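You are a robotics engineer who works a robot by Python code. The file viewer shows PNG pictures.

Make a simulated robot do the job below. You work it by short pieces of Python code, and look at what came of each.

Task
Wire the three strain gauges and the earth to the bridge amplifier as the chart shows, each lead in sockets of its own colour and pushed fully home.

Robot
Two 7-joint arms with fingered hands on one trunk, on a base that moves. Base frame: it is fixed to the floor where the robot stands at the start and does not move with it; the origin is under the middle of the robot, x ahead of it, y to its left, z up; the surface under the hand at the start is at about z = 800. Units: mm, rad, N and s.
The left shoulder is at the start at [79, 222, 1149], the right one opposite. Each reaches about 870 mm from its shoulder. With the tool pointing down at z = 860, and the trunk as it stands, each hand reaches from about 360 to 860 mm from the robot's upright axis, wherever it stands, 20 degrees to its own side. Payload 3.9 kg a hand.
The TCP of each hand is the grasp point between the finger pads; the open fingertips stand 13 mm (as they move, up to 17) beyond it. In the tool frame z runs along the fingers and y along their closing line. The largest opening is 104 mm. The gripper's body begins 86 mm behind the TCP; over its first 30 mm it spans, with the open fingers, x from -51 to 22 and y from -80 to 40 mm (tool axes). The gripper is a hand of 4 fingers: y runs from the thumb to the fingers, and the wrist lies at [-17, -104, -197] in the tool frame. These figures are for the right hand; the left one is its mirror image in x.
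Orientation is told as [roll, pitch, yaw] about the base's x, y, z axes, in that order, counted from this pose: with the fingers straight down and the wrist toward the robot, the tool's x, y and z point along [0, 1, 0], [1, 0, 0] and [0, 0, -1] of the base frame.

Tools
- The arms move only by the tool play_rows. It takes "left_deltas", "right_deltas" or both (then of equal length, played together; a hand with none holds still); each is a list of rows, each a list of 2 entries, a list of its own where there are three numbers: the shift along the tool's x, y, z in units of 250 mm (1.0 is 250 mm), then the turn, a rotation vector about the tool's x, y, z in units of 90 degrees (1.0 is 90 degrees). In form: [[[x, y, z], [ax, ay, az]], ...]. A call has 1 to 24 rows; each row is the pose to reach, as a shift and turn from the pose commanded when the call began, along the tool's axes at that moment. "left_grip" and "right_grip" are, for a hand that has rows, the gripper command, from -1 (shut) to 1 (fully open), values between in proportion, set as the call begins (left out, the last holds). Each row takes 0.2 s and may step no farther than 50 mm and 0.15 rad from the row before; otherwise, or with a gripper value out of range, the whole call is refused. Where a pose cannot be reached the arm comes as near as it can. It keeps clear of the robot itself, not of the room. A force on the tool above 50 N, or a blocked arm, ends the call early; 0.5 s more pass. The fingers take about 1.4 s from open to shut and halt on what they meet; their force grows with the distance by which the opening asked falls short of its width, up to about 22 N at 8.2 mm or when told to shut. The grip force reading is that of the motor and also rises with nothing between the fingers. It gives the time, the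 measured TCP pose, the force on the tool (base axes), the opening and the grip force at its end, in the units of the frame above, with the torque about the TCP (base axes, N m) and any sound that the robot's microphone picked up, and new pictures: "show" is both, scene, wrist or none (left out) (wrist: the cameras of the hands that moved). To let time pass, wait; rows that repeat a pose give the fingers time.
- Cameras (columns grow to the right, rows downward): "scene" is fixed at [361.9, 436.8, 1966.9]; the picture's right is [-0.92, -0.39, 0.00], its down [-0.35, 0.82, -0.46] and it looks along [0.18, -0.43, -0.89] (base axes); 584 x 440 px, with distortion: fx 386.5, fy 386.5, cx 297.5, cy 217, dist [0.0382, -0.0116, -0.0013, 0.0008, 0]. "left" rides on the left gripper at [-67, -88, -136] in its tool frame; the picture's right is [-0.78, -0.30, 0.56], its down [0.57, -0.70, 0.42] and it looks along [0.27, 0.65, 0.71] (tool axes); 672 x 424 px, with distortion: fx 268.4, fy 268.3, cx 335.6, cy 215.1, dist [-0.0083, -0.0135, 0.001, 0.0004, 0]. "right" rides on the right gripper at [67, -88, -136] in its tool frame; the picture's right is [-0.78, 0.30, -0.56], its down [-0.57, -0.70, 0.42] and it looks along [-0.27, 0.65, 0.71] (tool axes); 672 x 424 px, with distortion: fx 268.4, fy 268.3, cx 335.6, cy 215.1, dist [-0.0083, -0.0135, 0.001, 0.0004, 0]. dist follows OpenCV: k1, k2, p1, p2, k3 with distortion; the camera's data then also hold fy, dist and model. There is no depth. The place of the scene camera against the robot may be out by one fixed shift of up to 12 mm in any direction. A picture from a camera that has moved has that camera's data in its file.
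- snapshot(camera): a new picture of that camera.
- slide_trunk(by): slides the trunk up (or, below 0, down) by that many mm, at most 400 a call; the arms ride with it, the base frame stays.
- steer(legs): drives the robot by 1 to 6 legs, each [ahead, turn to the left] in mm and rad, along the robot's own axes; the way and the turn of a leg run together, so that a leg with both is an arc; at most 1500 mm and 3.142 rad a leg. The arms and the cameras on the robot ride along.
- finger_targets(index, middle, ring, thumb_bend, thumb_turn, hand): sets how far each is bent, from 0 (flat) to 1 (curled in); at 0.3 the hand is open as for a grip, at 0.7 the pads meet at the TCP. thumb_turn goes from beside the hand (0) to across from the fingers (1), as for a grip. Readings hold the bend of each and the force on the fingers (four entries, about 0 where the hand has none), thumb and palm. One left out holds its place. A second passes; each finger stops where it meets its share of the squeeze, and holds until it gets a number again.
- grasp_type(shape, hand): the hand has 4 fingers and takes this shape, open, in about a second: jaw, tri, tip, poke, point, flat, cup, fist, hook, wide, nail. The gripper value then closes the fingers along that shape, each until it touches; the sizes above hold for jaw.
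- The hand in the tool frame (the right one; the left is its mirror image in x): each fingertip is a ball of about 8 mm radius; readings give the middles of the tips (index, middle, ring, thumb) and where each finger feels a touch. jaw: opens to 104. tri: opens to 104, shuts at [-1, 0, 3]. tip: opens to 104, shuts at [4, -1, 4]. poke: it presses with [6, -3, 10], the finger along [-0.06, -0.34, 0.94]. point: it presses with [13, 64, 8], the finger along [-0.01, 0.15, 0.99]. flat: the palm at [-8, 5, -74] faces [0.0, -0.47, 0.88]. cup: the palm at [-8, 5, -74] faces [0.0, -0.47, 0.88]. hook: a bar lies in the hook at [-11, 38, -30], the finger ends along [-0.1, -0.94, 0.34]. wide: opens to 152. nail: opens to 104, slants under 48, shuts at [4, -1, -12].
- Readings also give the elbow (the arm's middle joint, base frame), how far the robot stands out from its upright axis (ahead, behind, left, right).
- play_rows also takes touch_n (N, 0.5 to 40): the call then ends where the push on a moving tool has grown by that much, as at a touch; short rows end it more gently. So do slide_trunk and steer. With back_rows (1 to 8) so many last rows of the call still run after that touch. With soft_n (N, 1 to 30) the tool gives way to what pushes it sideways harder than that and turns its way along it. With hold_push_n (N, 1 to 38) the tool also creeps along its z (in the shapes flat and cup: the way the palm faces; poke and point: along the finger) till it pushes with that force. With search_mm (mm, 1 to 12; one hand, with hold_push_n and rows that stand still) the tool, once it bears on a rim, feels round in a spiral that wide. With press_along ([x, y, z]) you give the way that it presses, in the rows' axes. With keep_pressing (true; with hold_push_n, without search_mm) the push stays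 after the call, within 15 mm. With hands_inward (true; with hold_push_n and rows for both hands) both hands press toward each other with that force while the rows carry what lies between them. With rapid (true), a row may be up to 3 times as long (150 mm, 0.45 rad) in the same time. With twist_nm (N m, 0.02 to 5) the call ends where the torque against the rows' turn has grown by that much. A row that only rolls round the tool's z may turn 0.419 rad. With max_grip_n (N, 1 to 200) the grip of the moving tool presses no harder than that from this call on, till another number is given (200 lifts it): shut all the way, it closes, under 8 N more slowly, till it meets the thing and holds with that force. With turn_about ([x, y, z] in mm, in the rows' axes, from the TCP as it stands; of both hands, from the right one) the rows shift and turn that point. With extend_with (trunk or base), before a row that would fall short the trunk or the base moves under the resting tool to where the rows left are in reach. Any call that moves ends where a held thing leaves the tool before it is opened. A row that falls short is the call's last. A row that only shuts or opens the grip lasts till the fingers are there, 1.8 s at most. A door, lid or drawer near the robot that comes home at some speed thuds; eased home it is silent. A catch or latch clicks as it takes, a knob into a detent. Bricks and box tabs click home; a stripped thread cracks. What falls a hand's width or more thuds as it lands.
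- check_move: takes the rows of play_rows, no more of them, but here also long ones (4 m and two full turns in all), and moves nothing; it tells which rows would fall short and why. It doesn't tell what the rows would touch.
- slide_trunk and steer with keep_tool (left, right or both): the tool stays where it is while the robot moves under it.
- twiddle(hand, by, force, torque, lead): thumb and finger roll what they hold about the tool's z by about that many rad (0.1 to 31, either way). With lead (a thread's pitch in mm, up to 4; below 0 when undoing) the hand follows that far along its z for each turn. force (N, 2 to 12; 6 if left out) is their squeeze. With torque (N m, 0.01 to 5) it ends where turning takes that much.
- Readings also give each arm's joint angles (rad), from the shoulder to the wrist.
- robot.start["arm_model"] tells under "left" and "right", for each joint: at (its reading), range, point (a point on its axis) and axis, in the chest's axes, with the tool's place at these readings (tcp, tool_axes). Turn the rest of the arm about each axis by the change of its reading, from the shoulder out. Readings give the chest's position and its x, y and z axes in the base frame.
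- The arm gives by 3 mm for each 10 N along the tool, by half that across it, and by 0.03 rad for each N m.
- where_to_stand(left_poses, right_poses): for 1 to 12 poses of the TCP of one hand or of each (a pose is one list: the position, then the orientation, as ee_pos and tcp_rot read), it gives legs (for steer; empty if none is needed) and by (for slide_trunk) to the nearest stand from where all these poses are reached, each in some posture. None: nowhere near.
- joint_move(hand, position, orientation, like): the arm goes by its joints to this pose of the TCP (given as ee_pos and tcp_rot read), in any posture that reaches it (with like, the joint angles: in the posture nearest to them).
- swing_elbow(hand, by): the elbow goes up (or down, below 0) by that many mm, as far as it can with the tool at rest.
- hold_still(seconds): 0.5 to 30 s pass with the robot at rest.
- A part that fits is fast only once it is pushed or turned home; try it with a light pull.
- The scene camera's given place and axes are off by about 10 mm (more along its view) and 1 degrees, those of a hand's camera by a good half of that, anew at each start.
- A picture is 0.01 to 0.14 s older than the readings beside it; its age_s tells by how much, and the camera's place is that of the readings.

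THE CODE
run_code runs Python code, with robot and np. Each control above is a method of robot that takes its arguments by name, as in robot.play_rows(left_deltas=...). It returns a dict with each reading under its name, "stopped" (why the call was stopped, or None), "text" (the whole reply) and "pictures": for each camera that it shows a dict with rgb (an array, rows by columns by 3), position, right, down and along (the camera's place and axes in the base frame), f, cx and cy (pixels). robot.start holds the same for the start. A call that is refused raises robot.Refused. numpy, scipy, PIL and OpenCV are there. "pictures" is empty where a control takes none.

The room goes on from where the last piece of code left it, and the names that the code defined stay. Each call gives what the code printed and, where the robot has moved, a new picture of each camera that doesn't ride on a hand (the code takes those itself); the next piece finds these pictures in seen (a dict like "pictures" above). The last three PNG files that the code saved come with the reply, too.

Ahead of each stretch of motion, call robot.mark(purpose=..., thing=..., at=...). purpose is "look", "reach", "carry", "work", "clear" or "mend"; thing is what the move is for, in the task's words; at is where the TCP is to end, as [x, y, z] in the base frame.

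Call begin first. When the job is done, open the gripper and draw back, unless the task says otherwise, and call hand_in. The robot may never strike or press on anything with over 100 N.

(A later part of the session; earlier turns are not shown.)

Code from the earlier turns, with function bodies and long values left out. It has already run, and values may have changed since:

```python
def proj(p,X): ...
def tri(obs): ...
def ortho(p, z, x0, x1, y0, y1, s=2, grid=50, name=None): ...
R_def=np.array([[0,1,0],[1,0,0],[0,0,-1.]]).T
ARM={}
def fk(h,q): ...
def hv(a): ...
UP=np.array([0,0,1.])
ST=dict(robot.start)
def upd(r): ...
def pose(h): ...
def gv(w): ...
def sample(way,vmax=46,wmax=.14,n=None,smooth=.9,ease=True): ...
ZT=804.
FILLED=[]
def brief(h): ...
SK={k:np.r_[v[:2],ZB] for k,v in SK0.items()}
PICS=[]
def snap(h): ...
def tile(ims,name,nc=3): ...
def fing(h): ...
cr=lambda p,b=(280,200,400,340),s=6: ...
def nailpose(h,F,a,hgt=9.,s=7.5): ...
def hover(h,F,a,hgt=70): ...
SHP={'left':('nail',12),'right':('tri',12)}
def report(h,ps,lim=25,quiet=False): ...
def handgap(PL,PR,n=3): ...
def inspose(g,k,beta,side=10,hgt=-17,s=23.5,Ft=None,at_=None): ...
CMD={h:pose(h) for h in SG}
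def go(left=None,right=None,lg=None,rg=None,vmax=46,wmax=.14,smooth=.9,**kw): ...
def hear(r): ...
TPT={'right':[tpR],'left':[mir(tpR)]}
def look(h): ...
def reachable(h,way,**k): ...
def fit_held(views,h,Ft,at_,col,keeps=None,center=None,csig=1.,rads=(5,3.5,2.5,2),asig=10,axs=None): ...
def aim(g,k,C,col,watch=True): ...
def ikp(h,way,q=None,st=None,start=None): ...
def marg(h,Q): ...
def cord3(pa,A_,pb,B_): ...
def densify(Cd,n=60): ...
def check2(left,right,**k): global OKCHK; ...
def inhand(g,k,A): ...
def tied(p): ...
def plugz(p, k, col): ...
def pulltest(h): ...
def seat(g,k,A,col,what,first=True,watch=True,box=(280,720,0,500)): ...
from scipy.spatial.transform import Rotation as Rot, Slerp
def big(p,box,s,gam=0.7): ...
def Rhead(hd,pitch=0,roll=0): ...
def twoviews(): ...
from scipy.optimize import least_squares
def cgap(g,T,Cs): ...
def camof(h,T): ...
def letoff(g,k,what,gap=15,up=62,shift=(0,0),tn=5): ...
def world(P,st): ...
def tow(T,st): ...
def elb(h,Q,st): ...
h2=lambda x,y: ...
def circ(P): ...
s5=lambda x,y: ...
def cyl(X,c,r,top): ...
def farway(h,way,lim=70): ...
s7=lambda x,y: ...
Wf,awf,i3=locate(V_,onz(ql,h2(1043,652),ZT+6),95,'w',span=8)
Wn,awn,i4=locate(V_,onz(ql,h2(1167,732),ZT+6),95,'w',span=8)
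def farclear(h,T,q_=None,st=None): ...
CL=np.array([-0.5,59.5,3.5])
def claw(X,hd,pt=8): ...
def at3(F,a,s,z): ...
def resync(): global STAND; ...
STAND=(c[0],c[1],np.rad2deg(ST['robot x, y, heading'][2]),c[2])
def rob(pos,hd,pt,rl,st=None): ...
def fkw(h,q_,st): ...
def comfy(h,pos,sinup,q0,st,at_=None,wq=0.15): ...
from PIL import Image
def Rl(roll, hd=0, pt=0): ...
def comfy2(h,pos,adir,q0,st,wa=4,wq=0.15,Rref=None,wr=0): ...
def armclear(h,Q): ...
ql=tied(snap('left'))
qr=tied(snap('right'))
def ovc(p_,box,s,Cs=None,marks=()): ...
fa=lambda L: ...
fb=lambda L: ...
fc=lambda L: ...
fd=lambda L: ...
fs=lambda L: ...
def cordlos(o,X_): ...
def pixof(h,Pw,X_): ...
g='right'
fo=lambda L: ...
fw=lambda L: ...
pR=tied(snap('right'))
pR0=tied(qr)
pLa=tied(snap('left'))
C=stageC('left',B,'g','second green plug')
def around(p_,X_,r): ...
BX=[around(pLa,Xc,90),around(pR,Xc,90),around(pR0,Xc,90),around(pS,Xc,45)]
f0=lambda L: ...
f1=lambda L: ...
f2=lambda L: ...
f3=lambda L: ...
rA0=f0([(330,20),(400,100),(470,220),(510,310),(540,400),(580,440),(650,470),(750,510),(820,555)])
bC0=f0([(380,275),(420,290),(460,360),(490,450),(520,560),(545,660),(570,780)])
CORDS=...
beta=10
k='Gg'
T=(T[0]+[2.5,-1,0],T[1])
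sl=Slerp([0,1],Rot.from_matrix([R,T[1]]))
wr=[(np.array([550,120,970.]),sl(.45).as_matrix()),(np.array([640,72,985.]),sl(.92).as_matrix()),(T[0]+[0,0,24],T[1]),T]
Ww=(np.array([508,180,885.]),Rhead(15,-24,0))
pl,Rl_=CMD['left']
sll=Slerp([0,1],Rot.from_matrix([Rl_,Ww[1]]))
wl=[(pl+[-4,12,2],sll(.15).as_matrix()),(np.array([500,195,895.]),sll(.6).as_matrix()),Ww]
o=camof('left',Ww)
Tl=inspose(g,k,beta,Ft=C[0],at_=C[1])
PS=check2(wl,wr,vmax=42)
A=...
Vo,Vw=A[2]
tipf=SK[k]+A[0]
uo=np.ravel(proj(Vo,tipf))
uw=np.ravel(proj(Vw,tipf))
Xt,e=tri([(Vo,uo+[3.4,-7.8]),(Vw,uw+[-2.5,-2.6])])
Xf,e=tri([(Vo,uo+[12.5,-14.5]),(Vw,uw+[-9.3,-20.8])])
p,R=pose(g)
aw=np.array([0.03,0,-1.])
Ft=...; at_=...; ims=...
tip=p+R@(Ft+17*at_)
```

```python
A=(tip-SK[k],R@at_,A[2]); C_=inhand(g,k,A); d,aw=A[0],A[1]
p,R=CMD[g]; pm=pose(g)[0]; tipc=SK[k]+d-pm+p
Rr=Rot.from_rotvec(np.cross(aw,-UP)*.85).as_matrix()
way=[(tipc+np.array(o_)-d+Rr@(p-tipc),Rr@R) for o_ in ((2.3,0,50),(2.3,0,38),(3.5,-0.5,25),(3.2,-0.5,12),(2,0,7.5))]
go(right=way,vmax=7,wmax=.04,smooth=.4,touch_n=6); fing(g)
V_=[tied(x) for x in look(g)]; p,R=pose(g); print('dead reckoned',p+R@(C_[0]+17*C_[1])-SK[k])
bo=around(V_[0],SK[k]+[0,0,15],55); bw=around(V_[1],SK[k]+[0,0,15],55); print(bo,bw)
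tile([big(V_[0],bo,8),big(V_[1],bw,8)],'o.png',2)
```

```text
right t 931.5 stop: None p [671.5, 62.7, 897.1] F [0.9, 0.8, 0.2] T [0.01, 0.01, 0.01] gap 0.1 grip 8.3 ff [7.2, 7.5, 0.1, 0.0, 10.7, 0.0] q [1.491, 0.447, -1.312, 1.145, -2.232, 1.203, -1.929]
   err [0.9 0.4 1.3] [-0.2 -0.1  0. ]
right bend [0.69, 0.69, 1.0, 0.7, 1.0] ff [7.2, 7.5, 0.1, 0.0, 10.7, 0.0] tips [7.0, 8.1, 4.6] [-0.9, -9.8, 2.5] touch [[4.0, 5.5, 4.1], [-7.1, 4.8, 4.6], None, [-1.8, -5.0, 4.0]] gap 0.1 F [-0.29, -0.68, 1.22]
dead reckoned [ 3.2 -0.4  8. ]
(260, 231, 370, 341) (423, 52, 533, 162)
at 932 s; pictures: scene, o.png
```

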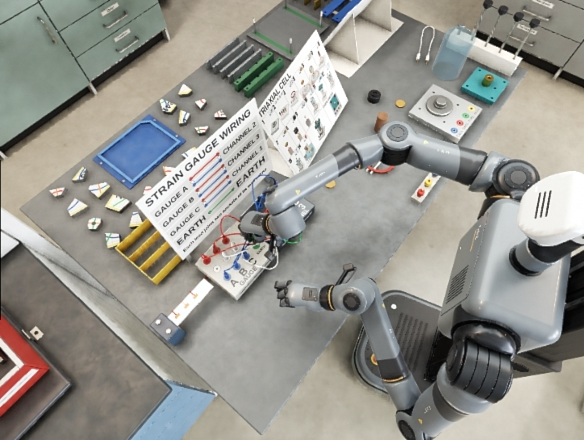

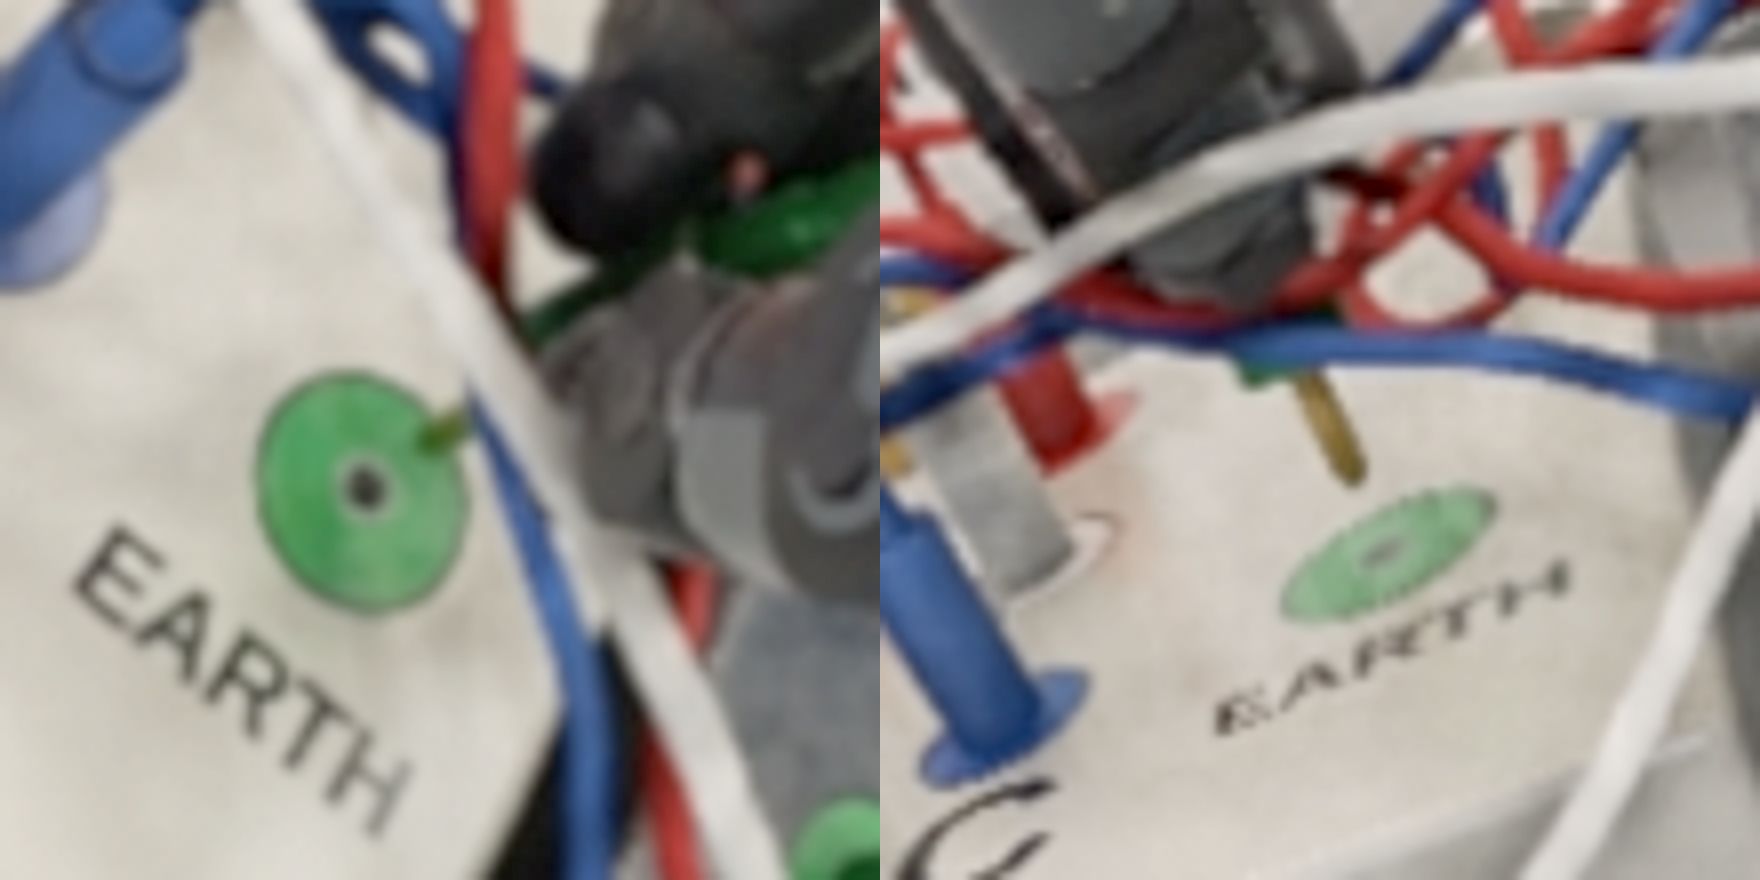

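```python
def man2(V_,k,bo,bw,s,to,ho,tw,hw):
    W_=(bo[2]-bo[0])*s
    go_=lambda u:np.array([bo[0]+u[0]/s-.5,bo[1]+u[1]/s-.5]); gw=lambda u:np.array([bw[0]+(u[0]-W_)/s-.5,bw[1]+u[1]/s-.5])
    so=np.ravel(proj(V_[0],SK[k]))-go_(ho); sw=np.ravel(proj(V_[1],SK[k]))-gw(hw)
    Xt,e=tri([(V_[0],go_(to)+so),(V_[1],gw(tw)+sw)]); print('tip - socket',Xt-SK[k],np.round(e,2),so,sw); return Xt-SK[k]
d=man2(V_,k,bo,bw,8,(424,444),(364,488),(1355,480),(1386,555))
if np.linalg.norm(d[:2])<5:
    zref,ok=seat(g,k,(d,np.array([0,0,-1.]),V_),'g','green plug into the gauge panel EARTH socket',first=False,box=(350,760,-200,300))
```

```text
tip - socket [ 2.1 -0.8  9.1] [0. 0.] [-0.1  0.2] [-0.2  0.1]
right t 933.8 stop: None p [668.8, 62.2, 880.9] F [0.5, -0.5, 5.3] T [0.0, -0.05, 0.04] gap 0.1 grip 12.2 ff [9.8, 9.1, 0.0, 0.1, 13.9, 0.1] q [1.473, 0.438, -1.328, 1.147, -2.25, 1.187, -1.908]
depth 7.1
right t 936.0 stop: None p [668.2, 63.3, 873.2] F [0.3, 0.1, 10.6] T [0.0, -0.04, -0.02] gap 0.1 grip 12.0 ff [10.2, 10.0, 0.1, 0.0, 16.0, 0.1] q [1.461, 0.426, -1.339, 1.133, -2.262, 1.169, -1.899]
  !! ['heard: snap']
depth 14.8
right bend [0.69, 0.7, 1.0, 0.7, 1.0] ff [10.2, 10.0, 0.1, 0.0, 16.0, 0.1] tips [6.3, 7.2, 3.6] [-0.9, -10.0, 2.6] touch [[3.3, 5.4, 4.4], [-6.6, 5.4, 4.3], None, [-1.6, -4.1, 4.5]] gap 0.1 F [-0.43, 0.84, 8.58]
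SNAP
at 936 s; pictures: scene, p.png, o.png
```

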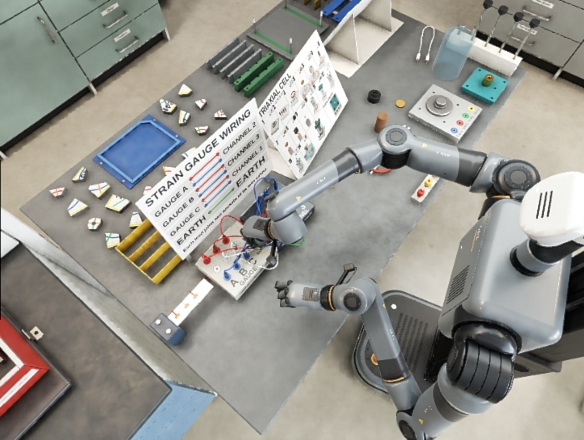

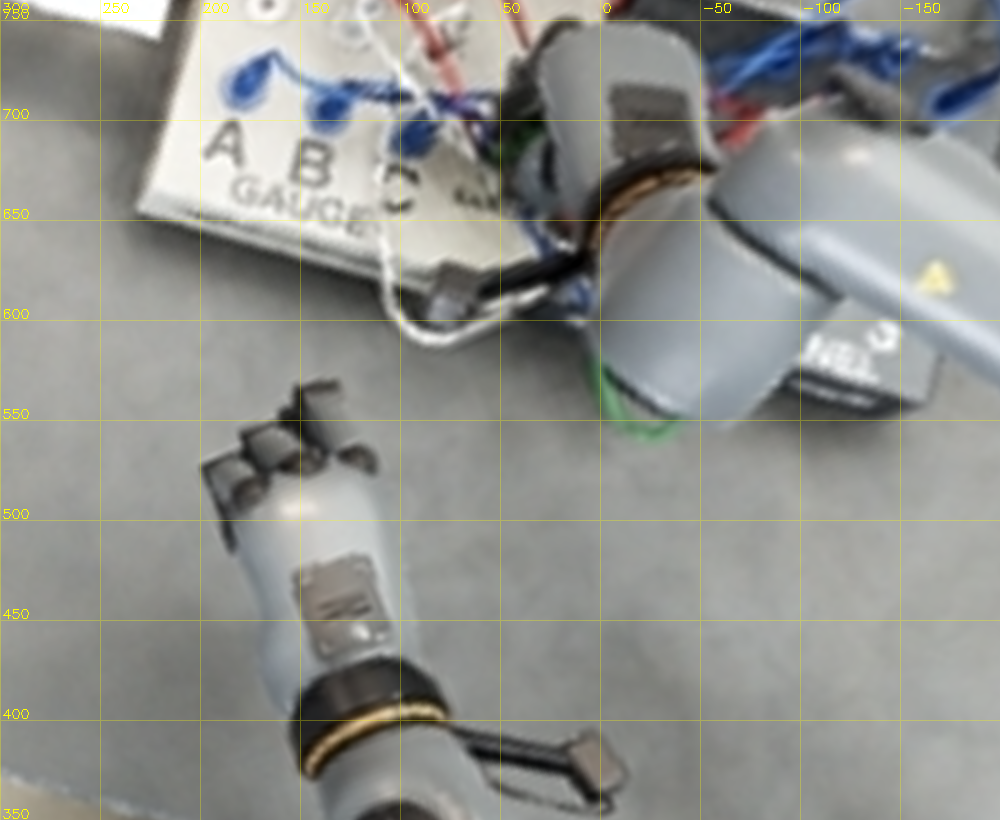

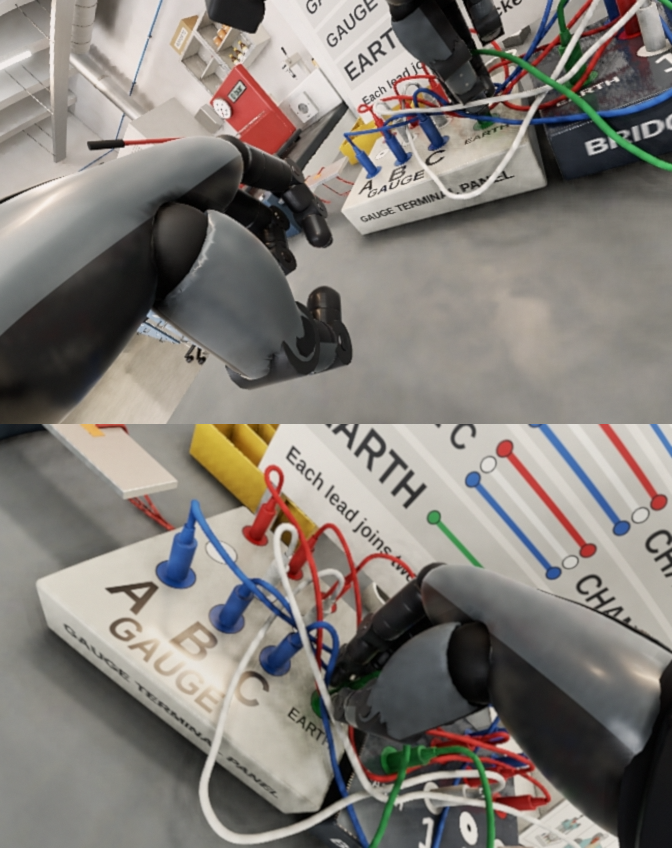

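```python
tl=tied(ql); tr=tied(qr)
tile([plugz(tl,k,'g'),big(tl,around(tl,SK[k]+[0,0,8],30),10),big(tr,around(tr,SK[k]+[0,0,8],30),10)],'s.png',3)
```

```text
at 936 s; pictures: s.png
```

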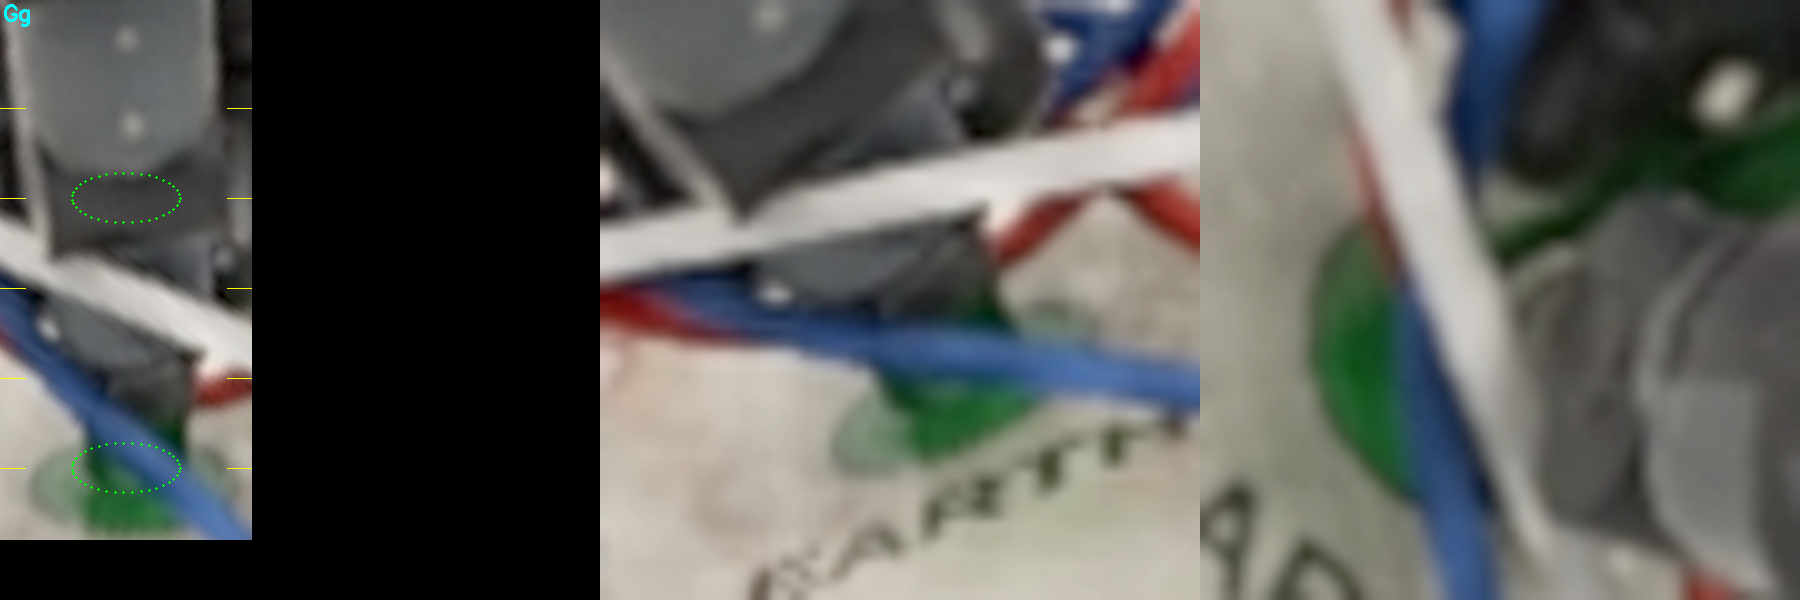

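```python
robot.mark(purpose='work',thing='green plug in the gauge panel EARTH socket: light pull',at=pose(g)[0].tolist())
ok=pulltest(g); print(ok)
if ok:
    letoff(g,k,'green plug in the gauge panel EARTH socket',up=85,shift=(0,0),tn=4); fing(g)
    twoviews(); Image.fromarray(np.hstack([plugz(tied(ql),k,'g'),plugz(tied(qr),k,'g'),plugz(tied(ql),'Eg','g'),plugz(tied(ql),'Cb','b'),plugz(tied(ql),'Bb','b'),plugz(tied(ql),'Ab','b')])).save('s.png')
```

```text
pull: rose 1.4 F [-1.72, 1.88, -7.42]
True
right t 943.2 stop: None p [668.9, 61.4, 960.9] F [0.0, 0.3, 0.9] T [0.06, 0.03, 0.02] gap 15.5 grip 0.0 ff [0.0, 0.0, 0.1, 0.0, 0.1, 0.0] q [1.58, 0.492, -1.272, 1.173, -2.149, 1.281, -1.976]
   err [ 0.  -1.6  1.3] [-0.  -0.2  0.1]
right bend [0.64, 0.65, 0.95, 0.64, 1.0] ff [0.0, 0.0, 0.1, 0.0, 0.1, 0.0] tips [7.8, 15.6, 4.8] [0.3, -16.0, 3.4] touch [[4.5, 6.4, 5.0], [-7.1, 5.2, 4.0], None, [-0.8, -5.6, 3.6]] gap 15.5 F [-0.37, 0.53, 0.18]
at 943 s; pictures: scene, p.png, o.png, s.png
```

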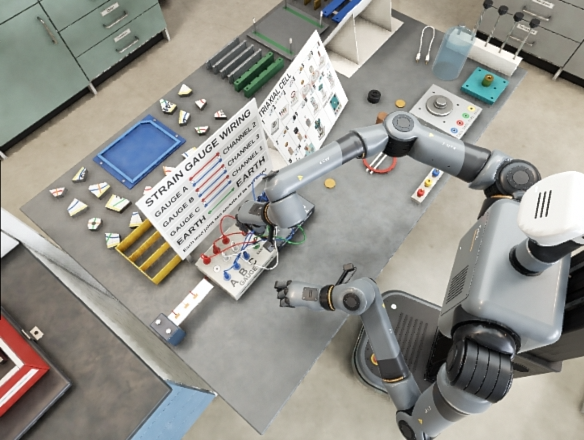

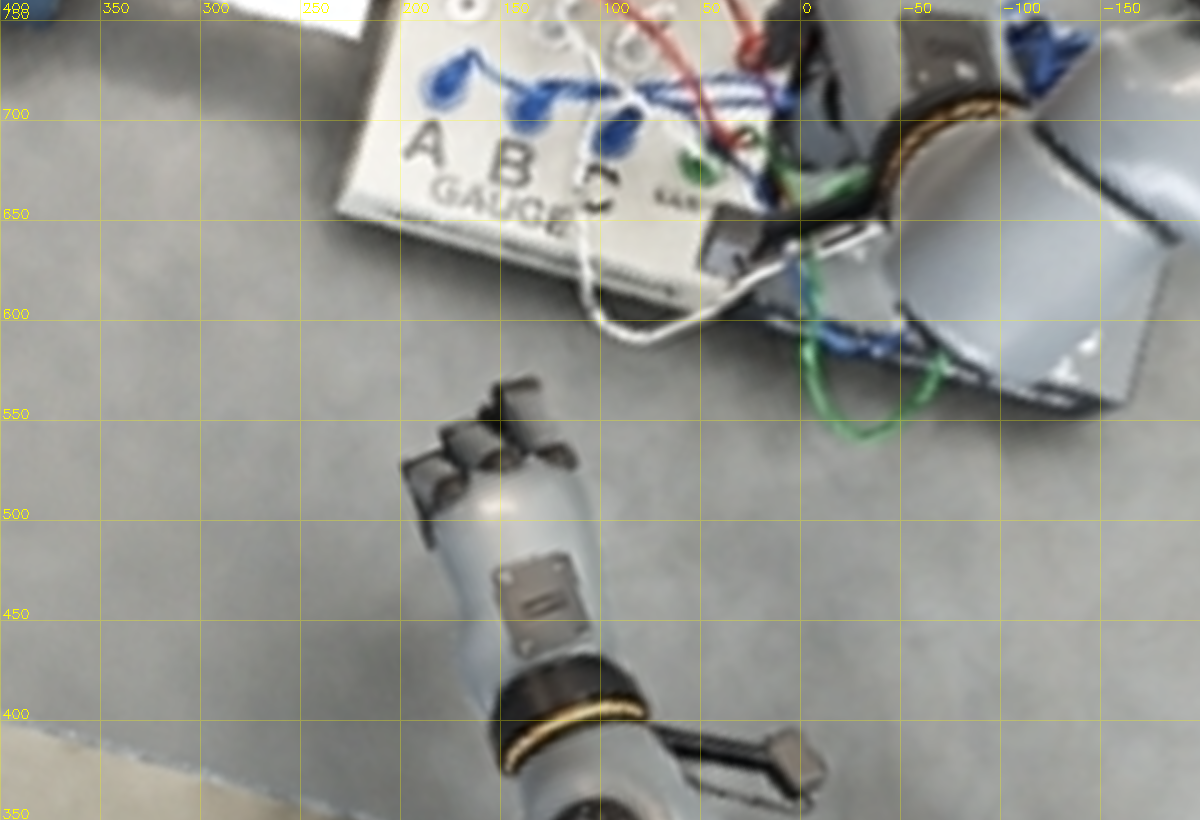

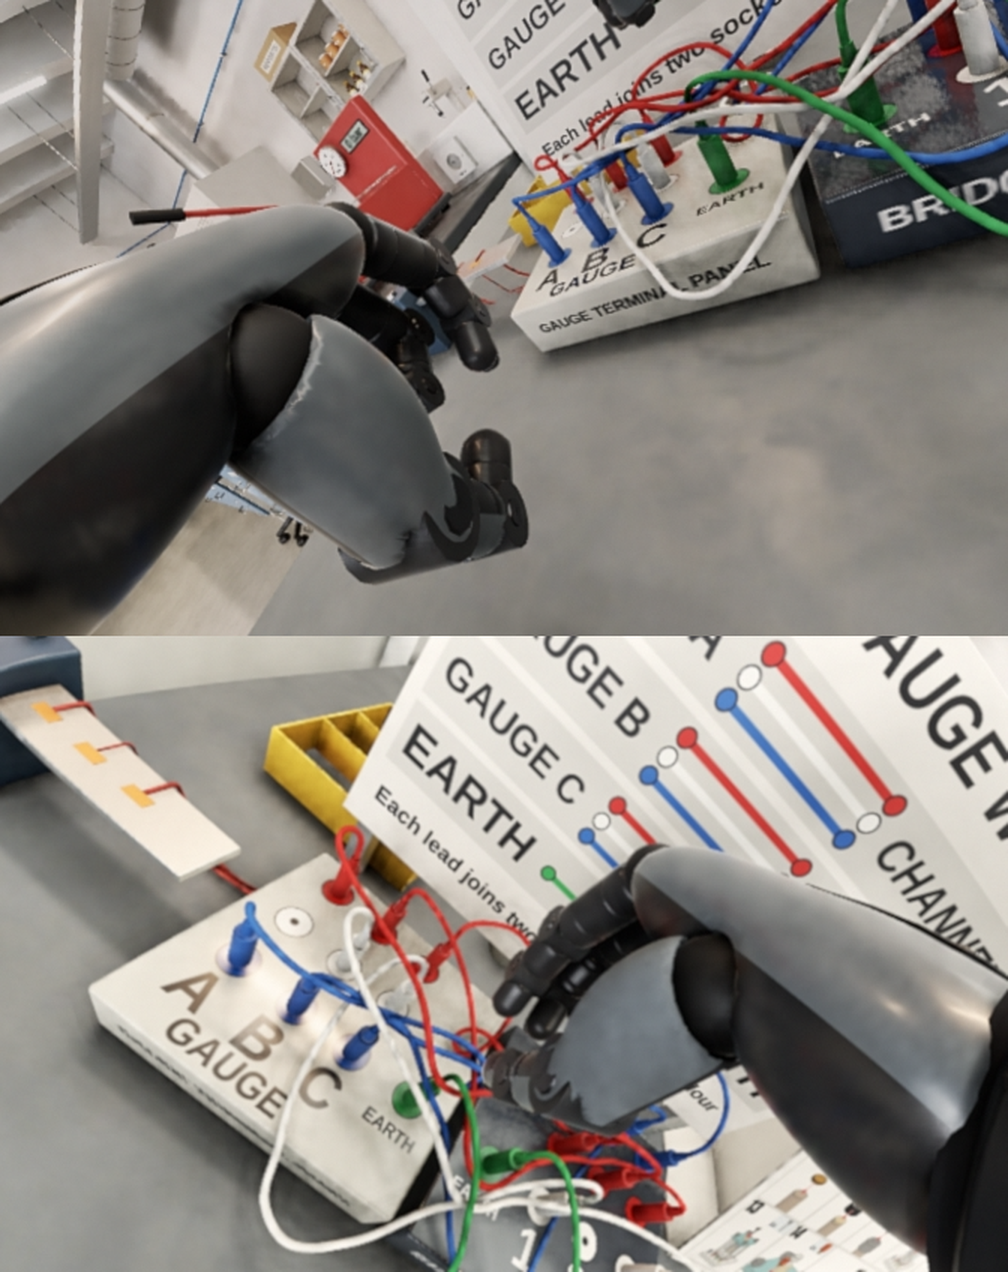

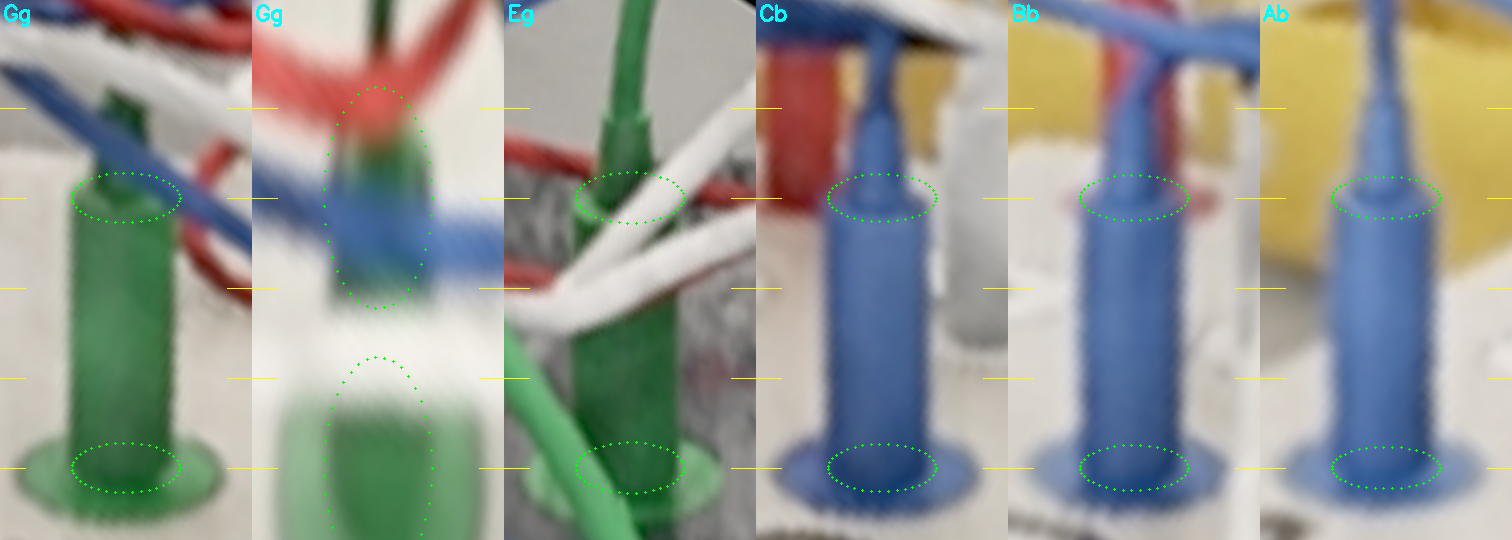

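```python
print(FILLED); print(CL)
q=snap('scene'); ortho(q,ZT+5,220,720,-1260,-620,2,50,'p.png')
print(Wf,Wn)
```

```text
['1r', 'Cr', '1b', 'Cw', '3r', 'Br', 'Cb', '1w', 'Bb', '3b', 'Ab', '2b', 'Bw', '3w', 'Ar', '2r', 'Eg', 'Gg']
[-0.5 59.5  3.5]
[ 420.6 -969.3  805.2] [ 381.5 -973.2  805.2]
at 943 s; pictures: p.png
```

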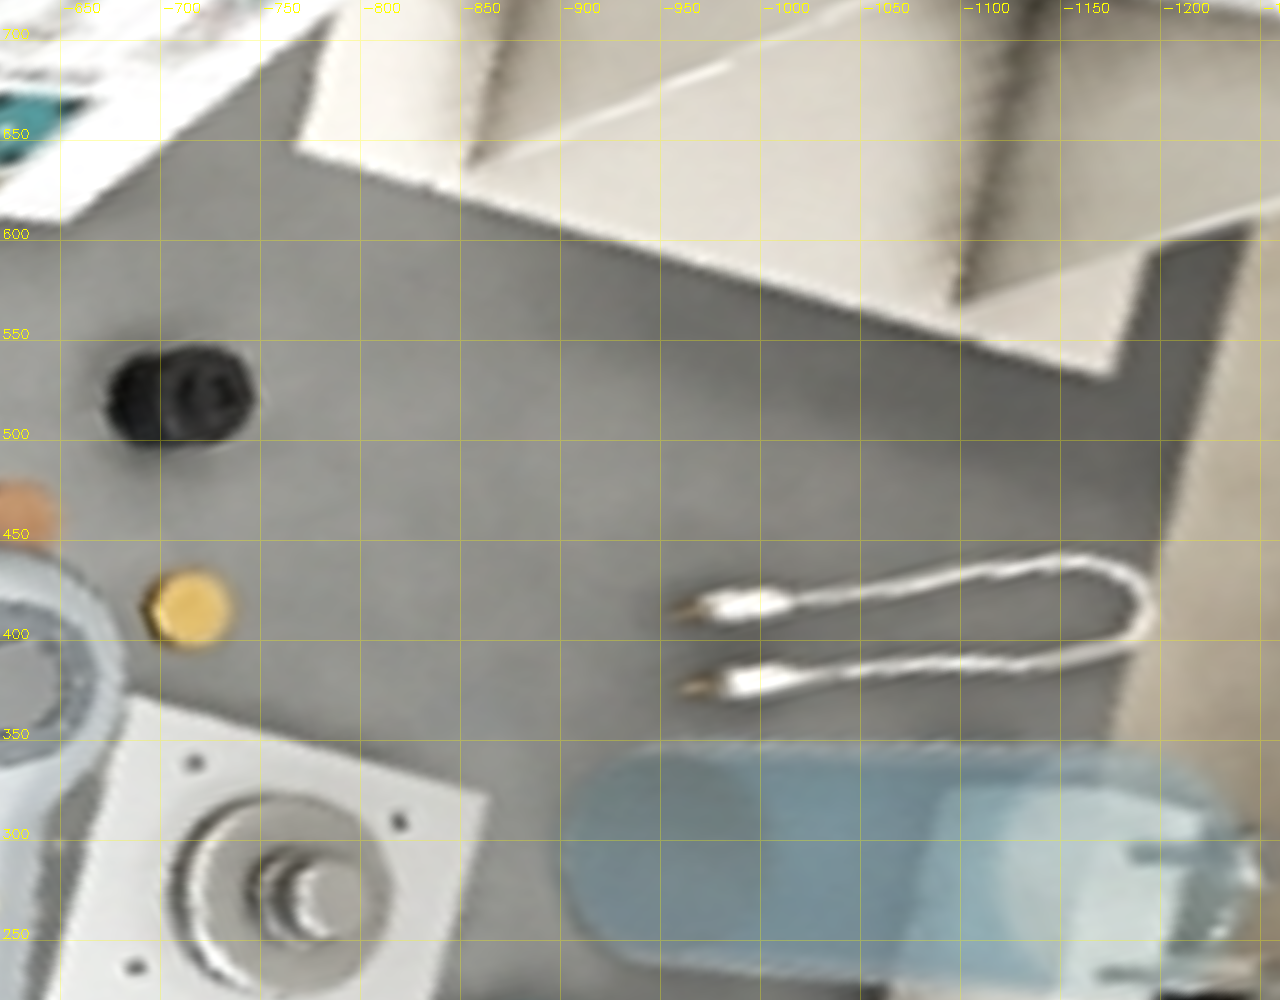

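```python
print(ST['left_elbow'],ST['right_elbow'],np.round(ST['left_joint angles'],2))
SHP['left']=('tri',104)
for pos,pt in (((505,365,1040),-10),((505,365,1040),-25),((520,380,1020),-10)):
    PL=rob(pos,0,pt,0); Q=ikp('left',[PL]); print(pos,pt,marg('left',Q),Q[-1].round(2),elb('left',Q[-1:],STAND).round(0),reachable('left',[PL]))
old=[p_ for p_ in PICS if p_['cam']=='left' and 790<p_['t']<850]; print([(round(p_['t']),p_['tcp'][0].round(0)) for p_ in old])
```

```text
[89.9, 336.4, 866.9] [378.8, -242.2, 1174.1] [-0.   0.4 -0.6  2.3 -0.5 -1.4  1. ]
(505, 365, 1040) -10 m0.06(j4) |q6|min 1.38 e0 [ 0.4  0.4  0.4  2.3  0.4 -1.9  0.1  0. ] [[222. 328. 906.]] True
(505, 365, 1040) -25 m0.06(j2) |q6|min 1.33 e6 [ 0.6 -0.2  0.6  2.4  0.1 -1.8 -0.5  0. ] [[249. 178. 907.]] True
(520, 380, 1020) -10 m0.07(j4) |q6|min 1.38 e0 [ 0.2  0.7  0.3  2.3  0.7 -1.6  0.3  0. ] [[152. 426. 940.]] True
[(791, array([ 505.,  367., 1039.])), (798, array([ 184., -883., 1039.])), (802, array([ 492., -915.,  930.])), (802, array([ 492., -915.,  930.])), (806, array([ 527., -960.,  855.])), (814, array([ 555., -804.,  824.])), (814, array([ 555., -804.,  824.])), (826, array([ 548., -812.,  855.])), (826, array([ 548., -812.,  855.])), (832, array([ 555., -831.,  810.])), (837, array([ 489., -845., 1344.])), (847, array([ 153., -863., 1382.]))]
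at 943 s; pictures: scene
```

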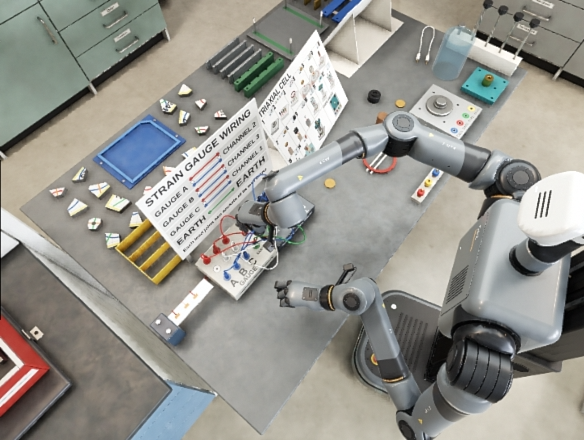

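```python
def ikelb(h,T,zel,q0,st):
    rng=ARM[h]['rng']
    def f(q_):
        p_,R_=fkw(h,q_,st); e=world(fk(h,q_)[2][3],st)
        return np.r_[(p_-T[0]),Rot.from_matrix(R_@T[1].T).as_rotvec()*200,(e[2]-zel)*.3]
    s=least_squares(f,np.clip(q0,rng[:,0]+.01,rng[:,1]-.01),bounds=(rng[:,0],rng[:,1])); return s.x,s.cost
FS=(-68,-311,-102.3,STAND[3])
PL=rob((505,365,1040),0,-10,0); PLf=rob((505,365,1040),0,-10,0,FS)
F=np.array([417,-972,805.2]); a=hv(95)
def farsim(h,way,q_,st,start,lim=80):
    ps=sample([start]+way); Q=ikp(h,way,q=q_,st=st,start=start); best={}
    for T_,qq_ in zip(ps,Q):
        for k_,v in farclear(h,T_,qq_,st).items():
            if k_ not in best or v[0]<best[k_][0]: best[k_]=v
    print('  ',len(ps),'rows',marg(h,Q),Q[-1][:7].round(1),'elbow',elb(h,Q[-1:],st).round(0),{k_:v for k_,v in best.items() if v[0]<lim}); return Q[-1][:7]
C0=claw(at3(F,a,-62,10),-100,11); C1=claw((532,-893,ZT+10),-112,11)
Hv=(C0[0]+[0,0,50],C0[1]); 
for zel in (960,1020,1080,1140):
    qe,c=ikelb('left',PL,zel,np.array([.3,1.0,0,2.2,.7,-1.4,.3]),STAND); print(zel,round(c,1),qe.round(2),elb('left',[qe],STAND).round(0),marg('left',np.r_[qe,0]))
    SHP['left']=('tri',104)
    q1=farsim('left',[(np.array([330,-890,1035.]),Rhead(-100,0,0)),(np.array([425,-945,950.]),Rhead(-100,8,0)),Hv],qe,FS,PLf)
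    q2=farsim('left',[C0,claw((450,-975,ZT+10),-106,11),C1],q1,FS,Hv)
```

```text
960 0.0 [ 0.1  0.8  0.3  2.4  0.8 -1.6  0.4] [[143. 447. 960.]] m0.17(j4) |q6|min 1.64 e0
   10 rows m0.21(j4) |q6|min 1.42 e0 [ 0.4  1.   0.2  1.2  1.  -1.4 -0.3] elbow [[ 342. -592. 1016.]] {'tube': (14, 'itip'), 'brown': (72, 'upper')}
   6 rows m0.57(j6) |q6|min 1.36 e0 [-0.   1.1  0.5  1.2  1.2 -1.4 -0.8] elbow [[ 383. -504. 1011.]] {'tube': (31, 'cam'), 'rack': (63, 'mtip'), 'triax': (51, 'wrist')}
1020 0.0 [-0.   1.1  0.3  2.4  1.  -1.4  0.6] [[ 104.  492. 1020.]] m0.16(j4) |q6|min 1.42 e0
   10 rows m0.20(j4) |q6|min 1.31 e0 [ 0.3  1.2  0.   1.2  1.2 -1.3 -0.2] elbow [[ 365. -579. 1045.]] {'tube': (14, 'itip')}
   6 rows m0.71(j6) |q6|min 1.23 e0 [-0.1  1.2  0.4  1.2  1.4 -1.3 -0.7] elbow [[ 402. -490. 1045.]] {'tube': (31, 'cam'), 'rack': (63, 'mtip'), 'triax': (51, 'wrist')}
1080 0.0 [-0.2  1.3  0.4  2.4  1.1 -1.2  0.7] [[  78.  513. 1080.]] m0.16(j4) |q6|min 1.23 e0
   10 rows m0.20(j4) |q6|min 1.20 e0 [ 0.4  1.3 -0.2  1.2  1.3 -1.2 -0.2] elbow [[ 379. -573. 1074.]] {'tube': (14, 'itip')}
   6 rows m0.85(j6) |q6|min 1.10 e0 [-0.2  1.4  0.2  1.2  1.7 -1.2 -0.7] elbow [[ 413. -486. 1082.]] {'tube': (31, 'cam'), 'rack': (63, 'mtip'), 'triax': (51, 'wrist')}
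1140 0.0 [-0.4  1.5  0.6  2.3  1.1 -1.1  0.8] [[  60.  519. 1140.]] m0.17(j4) |q6|min 1.05 e0
   10 rows m0.21(j4) |q6|min 1.00 e0 [ 0.4  1.4 -0.4  1.2  1.5 -1.1 -0.1] elbow [[ 387. -572. 1106.]] {'tube': (14, 'itip')}
   6 rows m0.89(j5) |q6|min 0.96 e0 [-0.2  1.5 -0.   1.1  2.  -1.  -0.8] elbow [[ 417. -495. 1128.]] {'tube': (31, 'cam'), 'rack': (63, 'mtip'), 'triax': (51, 'wrist')}
at 943 s; pictures: none, as the robot has not moved
```

```python
qe,c=ikelb('left',PL,1050,np.array([.3,1.0,0,2.2,.7,-1.4,.3]),STAND)
SHP['left']=('tri',104)
q1=farsim('left',[(np.array([330,-860,1050.]),Rhead(-100,0,0)),(np.array([440,-915,985.]),Rhead(-100,8,0)),Hv],qe,FS,PLf)
q2=farsim('left',[C0,claw((450,-975,ZT+10),-106,11),C1],q1,FS,Hv)
SHP['left']=('nail',24)
import io,contextlib
for dz in (0,95):
  FS2=FS[:3]+(FS[3]+dz,)
  for Fx,Fy in ((460,-830),(490,-830),(520,-830),(490,-800),(490,-860),(545,-830)):
    for ph in (50,62,75):
        Tn=nailpose('left',np.array([Fx,Fy,805.2]),hv(ph)); Hh=hover('left',np.array([Fx,Fy,805.2]),hv(ph),66)
        st0=(C1[0]+[0,0,dz+10],C1[1])
        way=[(Hh[0]+[0,0,40],Rhead(-55,0,0)),Hh,Tn]; Q=ikp('left',way,q=q2,st=FS2,start=st0); ps=sample([st0]+way); best={}
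        for T_,qq_ in zip(ps,Q):
            for k_,v in farclear('left',T_,qq_,FS2).items():
                if k_ not in best or v[0]<best[k_][0]: best[k_]=v
        print(dz,Fx,Fy,ph,marg('left',Q),elb('left',Q[-1:],FS2).round(0)[0],{k_:v for k_,v in best.items() if v[0]<60})
```

```text
11 rows m0.19(j4) |q6|min 1.26 e0 [ 0.3  1.2 -0.1  1.2  1.3 -1.3 -0.2] elbow [[ 373. -576. 1059.]] {'tube': (39, 'itip')}
   6 rows m0.77(j6) |q6|min 1.17 e0 [-0.2  1.3  0.3  1.2  1.5 -1.2 -0.7] elbow [[ 408. -487. 1062.]] {'tube': (31, 'cam'), 'rack': (63, 'mtip'), 'triax': (51, 'wrist')}
0 460 -830 50 m0.44(j1) |q6|min 1.02 e0 [ 405. -420. 1031.] {'tube': (41, 'cam'), 'ped': (20, 'fore2'), 'triax': (36, 'wrist')}
0 460 -830 62 m0.44(j4) |q6|min 1.02 e0 [ 403. -440. 1027.] {'tube': (24, 'cam'), 'ped': (20, 'fore2'), 'triax': (36, 'wrist')}
0 460 -830 75 m0.32(j6) |q6|min 1.02 e0 [ 399. -462. 1024.] {'tube': (14, 'cam'), 'ped': (22, 'fore2'), 'triax': (38, 'wrist')}
0 490 -830 50 m0.44(j1) |q6|min 1.01 e0 [ 405. -419. 1030.] {'tube': (56, 'cam'), 'ped': (22, 'fore2'), 'triax': (30, 'wrist')}
0 490 -830 62 m0.45(j1) |q6|min 1.02 e0 [ 403. -438. 1028.] {'tube': (43, 'cam'), 'ped': (21, 'fore2'), 'triax': (31, 'wrist')}
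0 490 -830 75 m0.37(j6) |q6|min 1.01 e0 [ 400. -460. 1025.] {'tube': (37, 'cam'), 'ped': (22, 'fore2'), 'triax': (32, 'wrist')}
0 520 -830 50 m0.45(j1) |q6|min 1.01 e0 [ 405. -420. 1031.] {'ped': (32, 'fend'), 'triax': (30, 'wrist')}
0 520 -830 62 m0.46(j1) |q6|min 1.01 e0 [ 403. -438. 1029.] {'ped': (28, 'fend'), 'triax': (31, 'wrist')}
0 520 -830 75 m0.43(j6) |q6|min 1.01 e0 [ 400. -460. 1027.] {'ped': (29, 'fend'), 'triax': (31, 'wrist')}
0 490 -800 50 m0.36(j1) |q6|min 1.02 e0 [ 400. -388. 1025.] {'ped': (24, 'fore2'), 'triax': (31, 'wrist')}
0 490 -800 62 m0.36(j1) |q6|min 1.02 e0 [ 401. -407. 1023.] {'ped': (20, 'fore2'), 'triax': (30, 'wrist')}
0 490 -800 75 m0.36(j6) |q6|min 1.02 e0 [ 400. -430. 1021.] {'tube': (57, 'cam'), 'ped': (21, 'fore2'), 'triax': (32, 'wrist')}
0 490 -860 50 m0.53(j1) |q6|min 1.01 e0 [ 404. -449. 1033.] {'tube': (33, 'cam'), 'ped': (24, 'fore2'), 'triax': (36, 'wrist')}
0 490 -860 62 m0.54(j1) |q6|min 1.01 e0 [ 401. -468. 1030.] {'tube': (24, 'cam'), 'ped': (24, 'fore2'), 'triax': (37, 'wrist')}
0 490 -860 75 m0.39(j6) |q6|min 1.01 e0 [ 395. -490. 1027.] {'tube': (22, 'cam'), 'ped': (28, 'fend'), 'triax': (37, 'wrist')}
0 545 -830 50 m0.46(j1) |q6|min 1.01 e0 [ 405. -423. 1032.] {'ped': (47, 'fend'), 'rack': (54, 'idip'), 'triax': (30, 'wrist')}
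0 545 -830 62 m0.47(j1) |q6|min 1.01 e0 [ 404. -440. 1030.] {'ped': (41, 'fend'), 'rack': (51, 'idip'), 'triax': (31, 'wrist')}
0 545 -830 75 m0.47(j1) |q6|min 1.01 e0 [ 401. -462. 1029.] {'ped': (41, 'fend'), 'rack': (50, 'ipip'), 'triax': (31, 'wrist')}
95 460 -830 50 m0.53(j1) |q6|min 0.92 e0 [ 356. -423. 1047.] {'tube': (41, 'cam'), 'ped': (21, 'fore2'), 'triax': (43, 'wrist')}
95 460 -830 62 m0.53(j1) |q6|min 0.92 e0 [ 349. -441. 1039.] {'tube': (24, 'cam'), 'ped': (20, 'fore2'), 'triax': (44, 'wrist')}
95 460 -830 75 m0.41(j6) |q6|min 0.92 e0 [ 340. -463. 1032.] {'tube': (14, 'cam'), 'ped': (21, 'fore2'), 'triax': (44, 'wrist')}
95 490 -830 50 m0.54(j1) |q6|min 0.91 e0 [ 359. -426. 1050.] {'tube': (56, 'cam'), 'ped': (23, 'fore2'), 'triax': (43, 'wrist')}
95 490 -830 62 m0.54(j1) |q6|min 0.91 e0 [ 352. -443. 1043.] {'tube': (43, 'cam'), 'ped': (21, 'fore2'), 'triax': (44, 'wrist')}
95 490 -830 75 m0.47(j6) |q6|min 0.91 e0 [ 344. -465. 1037.] {'tube': (37, 'cam'), 'ped': (22, 'fore2'), 'triax': (44, 'wrist')}
95 520 -830 50 m0.55(j1) |q6|min 0.90 e0 [ 363. -431. 1054.] {'ped': (32, 'fend'), 'triax': (43, 'wrist')}
95 520 -830 62 m0.56(j1) |q6|min 0.90 e0 [ 356. -448. 1048.] {'ped': (28, 'fend'), 'triax': (43, 'wrist')}
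95 520 -830 75 m0.53(j6) |q6|min 0.90 e0 [ 348. -470. 1043.] {'ped': (30, 'fend'), 'triax': (44, 'wrist')}
95 490 -800 50 m0.45(j1) |q6|min 0.91 e0 [ 355. -396. 1047.] {'ped': (23, 'fore2'), 'triax': (41, 'wrist')}
95 490 -800 62 m0.46(j1) |q6|min 0.91 e0 [ 349. -413. 1039.] {'ped': (20, 'fore2'), 'triax': (42, 'wrist')}
95 490 -800 75 m0.46(j6) |q6|min 0.91 e0 [ 342. -435. 1032.] {'tube': (57, 'cam'), 'ped': (20, 'fore2'), 'triax': (41, 'wrist')}
95 490 -860 50 m0.63(j1) |q6|min 0.91 e0 [ 360. -456. 1053.] {'tube': (33, 'cam'), 'ped': (25, 'fore2'), 'triax': (46, 'wrist')}
95 490 -860 62 m0.63(j1) |q6|min 0.92 e0 [ 351. -474. 1047.] {'tube': (24, 'cam'), 'ped': (25, 'fore2'), 'triax': (46, 'wrist')}
95 490 -860 75 m0.48(j6) |q6|min 0.91 e0 [ 341. -496. 1043.] {'tube': (22, 'cam'), 'ped': (30, 'fend'), 'triax': (46, 'wrist')}
95 545 -830 50 m0.57(j1) |q6|min 0.89 e0 [ 365. -437. 1058.] {'ped': (47, 'fend'), 'rack': (54, 'idip'), 'triax': (37, 'wrist')}
95 545 -830 62 m0.57(j1) |q6|min 0.89 e0 [ 359. -454. 1052.] {'ped': (41, 'fend'), 'rack': (51, 'idip'), 'triax': (37, 'wrist')}
95 545 -830 75 m0.58(j1) |q6|min 0.89 e0 [ 352. -476. 1048.] {'ped': (43, 'fend'), 'rack': (50, 'ipip'), 'triax': (39, 'wrist')}
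at 943 s; pictures: none, as the robot has not moved
```

```python
qn=np.array(ST['left_joint angles'])
for f in np.linspace(0,1,6): P_=fkw('left',qn+(qe-qn)*f,STAND); print(P_[0].round(0),elb('left',[qn+(qe-qn)*f],STAND).round(0))
PR=rob((480,-280,1010),-5,0,12)
p,R=CMD['right']; sl=Slerp([0,1],Rot.from_matrix([R,PR[1]]))
wr=[(p+[-25,-15,45],sl(.1).as_matrix()),(np.array([560,-90,1025.]),sl(.55).as_matrix()),PR]
SHP['left']=('nail',24)
print(marg('right',ikp('right',wr)), min(min(x[0] for x in cgap('right',P_,CORDS)) for P_ in sample([CMD['right']]+wr)))
PS=check2([CMD['left']],wr)
if OKCHK:
    robot.mark(purpose='clear',thing='green plug in the gauge panel EARTH socket',at=PR[0].tolist())
    go(right=wr,rg=gv(26)); SHP['right']=('tri',26)
    robot.mark(purpose='reach',thing='last white lead',at=Hv[0].tolist())
    r=upd(robot.joint_move(hand='left',position=PL[0].tolist(),orientation=Rot.from_matrix(PL[1]@R_def.T).as_euler('xyz').tolist(),like=qe.tolist())); print(r['stopped']); resync(); brief('left')
    print(np.rad2deg(Rot.from_matrix(pose('left')[1]@PL[1].T).as_rotvec()),ST['left_elbow'],ST['right_elbow'],ST['stands out'])
    pS=snap('scene'); pR=tied(snap('right')); pL=snap('left')
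```

```text
[508. 180. 888.] [[ 88. 335. 870.]]
[519. 249. 877.] [[ 89. 380. 893.]]
[524. 308. 891.] [[ 89. 421. 923.]]
[525. 349. 927.] [[ 90. 457. 960.]]
[522. 369. 979.] [[  90.  485. 1003.]]
[ 513.  365. 1040.] [[  90.  505. 1050.]]
m0.36(j4) |q6|min 0.76 e0 54.3
left 11 rows {}
right 11 rows {}
hands (131.6, 'imcp', 'cam') 0
['every row is in reach']
right t 945.8 stop: None p [480.3, -281.3, 1009.9] F [-1.3, 0.0, -0.1] T [0.03, 0.0, 0.01] gap 26.4 grip 0.2 ff [0.0, 0.1, 0.0, 0.0, 0.0, 0.0] q [1.119, 2.037, -1.122, 2.15, -1.436, 0.754, -2.482]
   err [ 1.6 -1.5 -0.1] [ 0.1 -0.3  0.1]
None
left t 948.3 stop: None p [512.5, 364.7, 1040.1] F [-1.0, -0.1, 0.0] T [0.0, -0.02, -0.03] gap 24.7 grip 0.0 ff [0.1, 0.0, 0.0, 0.1, 0.0, 0.0] q [-0.168, 1.332, 0.407, 2.351, 1.072, -1.248, 0.663]
[ 0.2 -0.1  0.2] [82.2, 514.1, 1076.7] [70.4, -482.6, 1252.6] [560.0, 235.0, 582.0, 565.0]
at 948 s; pictures: scene
```

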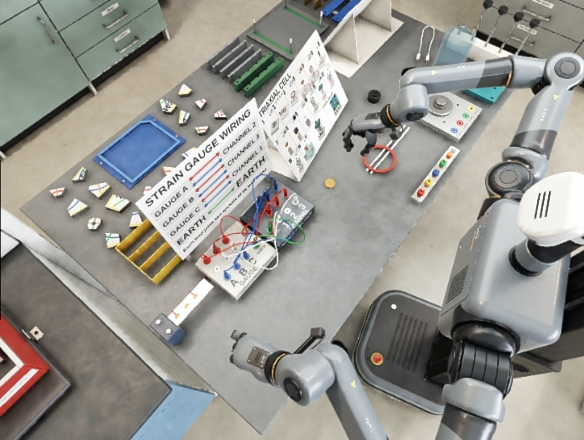

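```python
r=upd(robot.steer(legs=[[0,np.deg2rad(-99.5)],[317,0]])); print(r['stopped']); resync(); print(STAND); hear(r)
if not r['stopped']:
    upd(robot.grasp_type(shape='tri',hand='left')); SHP['left']=('tri',104); brief('left'); fing('left')
    ql=snap('left'); Image.fromarray(big(ql,(0,0,672,424),2)).save('o.png')
```

```text
None
(-47.4, -303.4, np.float64(-99.40817745519783), 1136.2)
left t 956.1 stop: None p [231.0, -861.1, 1041.6] F [0.7, -0.4, -0.5] T [0.01, 0.02, 0.0] gap 96.1 grip 0.0 ff [0.0, 0.0, 0.1, 0.0, 0.1, 0.0] q [-0.169, 1.328, 0.407, 2.353, 1.068, -1.248, 0.663]
left bend [0.3, 0.33, 0.95, 0.34, 0.98] ff [0.0, 0.0, 0.1, 0.0, 0.1, 0.0] tips [-12.1, 59.8, 3.1] [0.5, -58.7, 1.9] touch [[-6.3, 2.7, -11.0], None, None, [-3.7, -10.2, -10.4]] gap 96.1 F [-0.04, 0.15, 0.13]
at 956 s; pictures: scene, o.png
```

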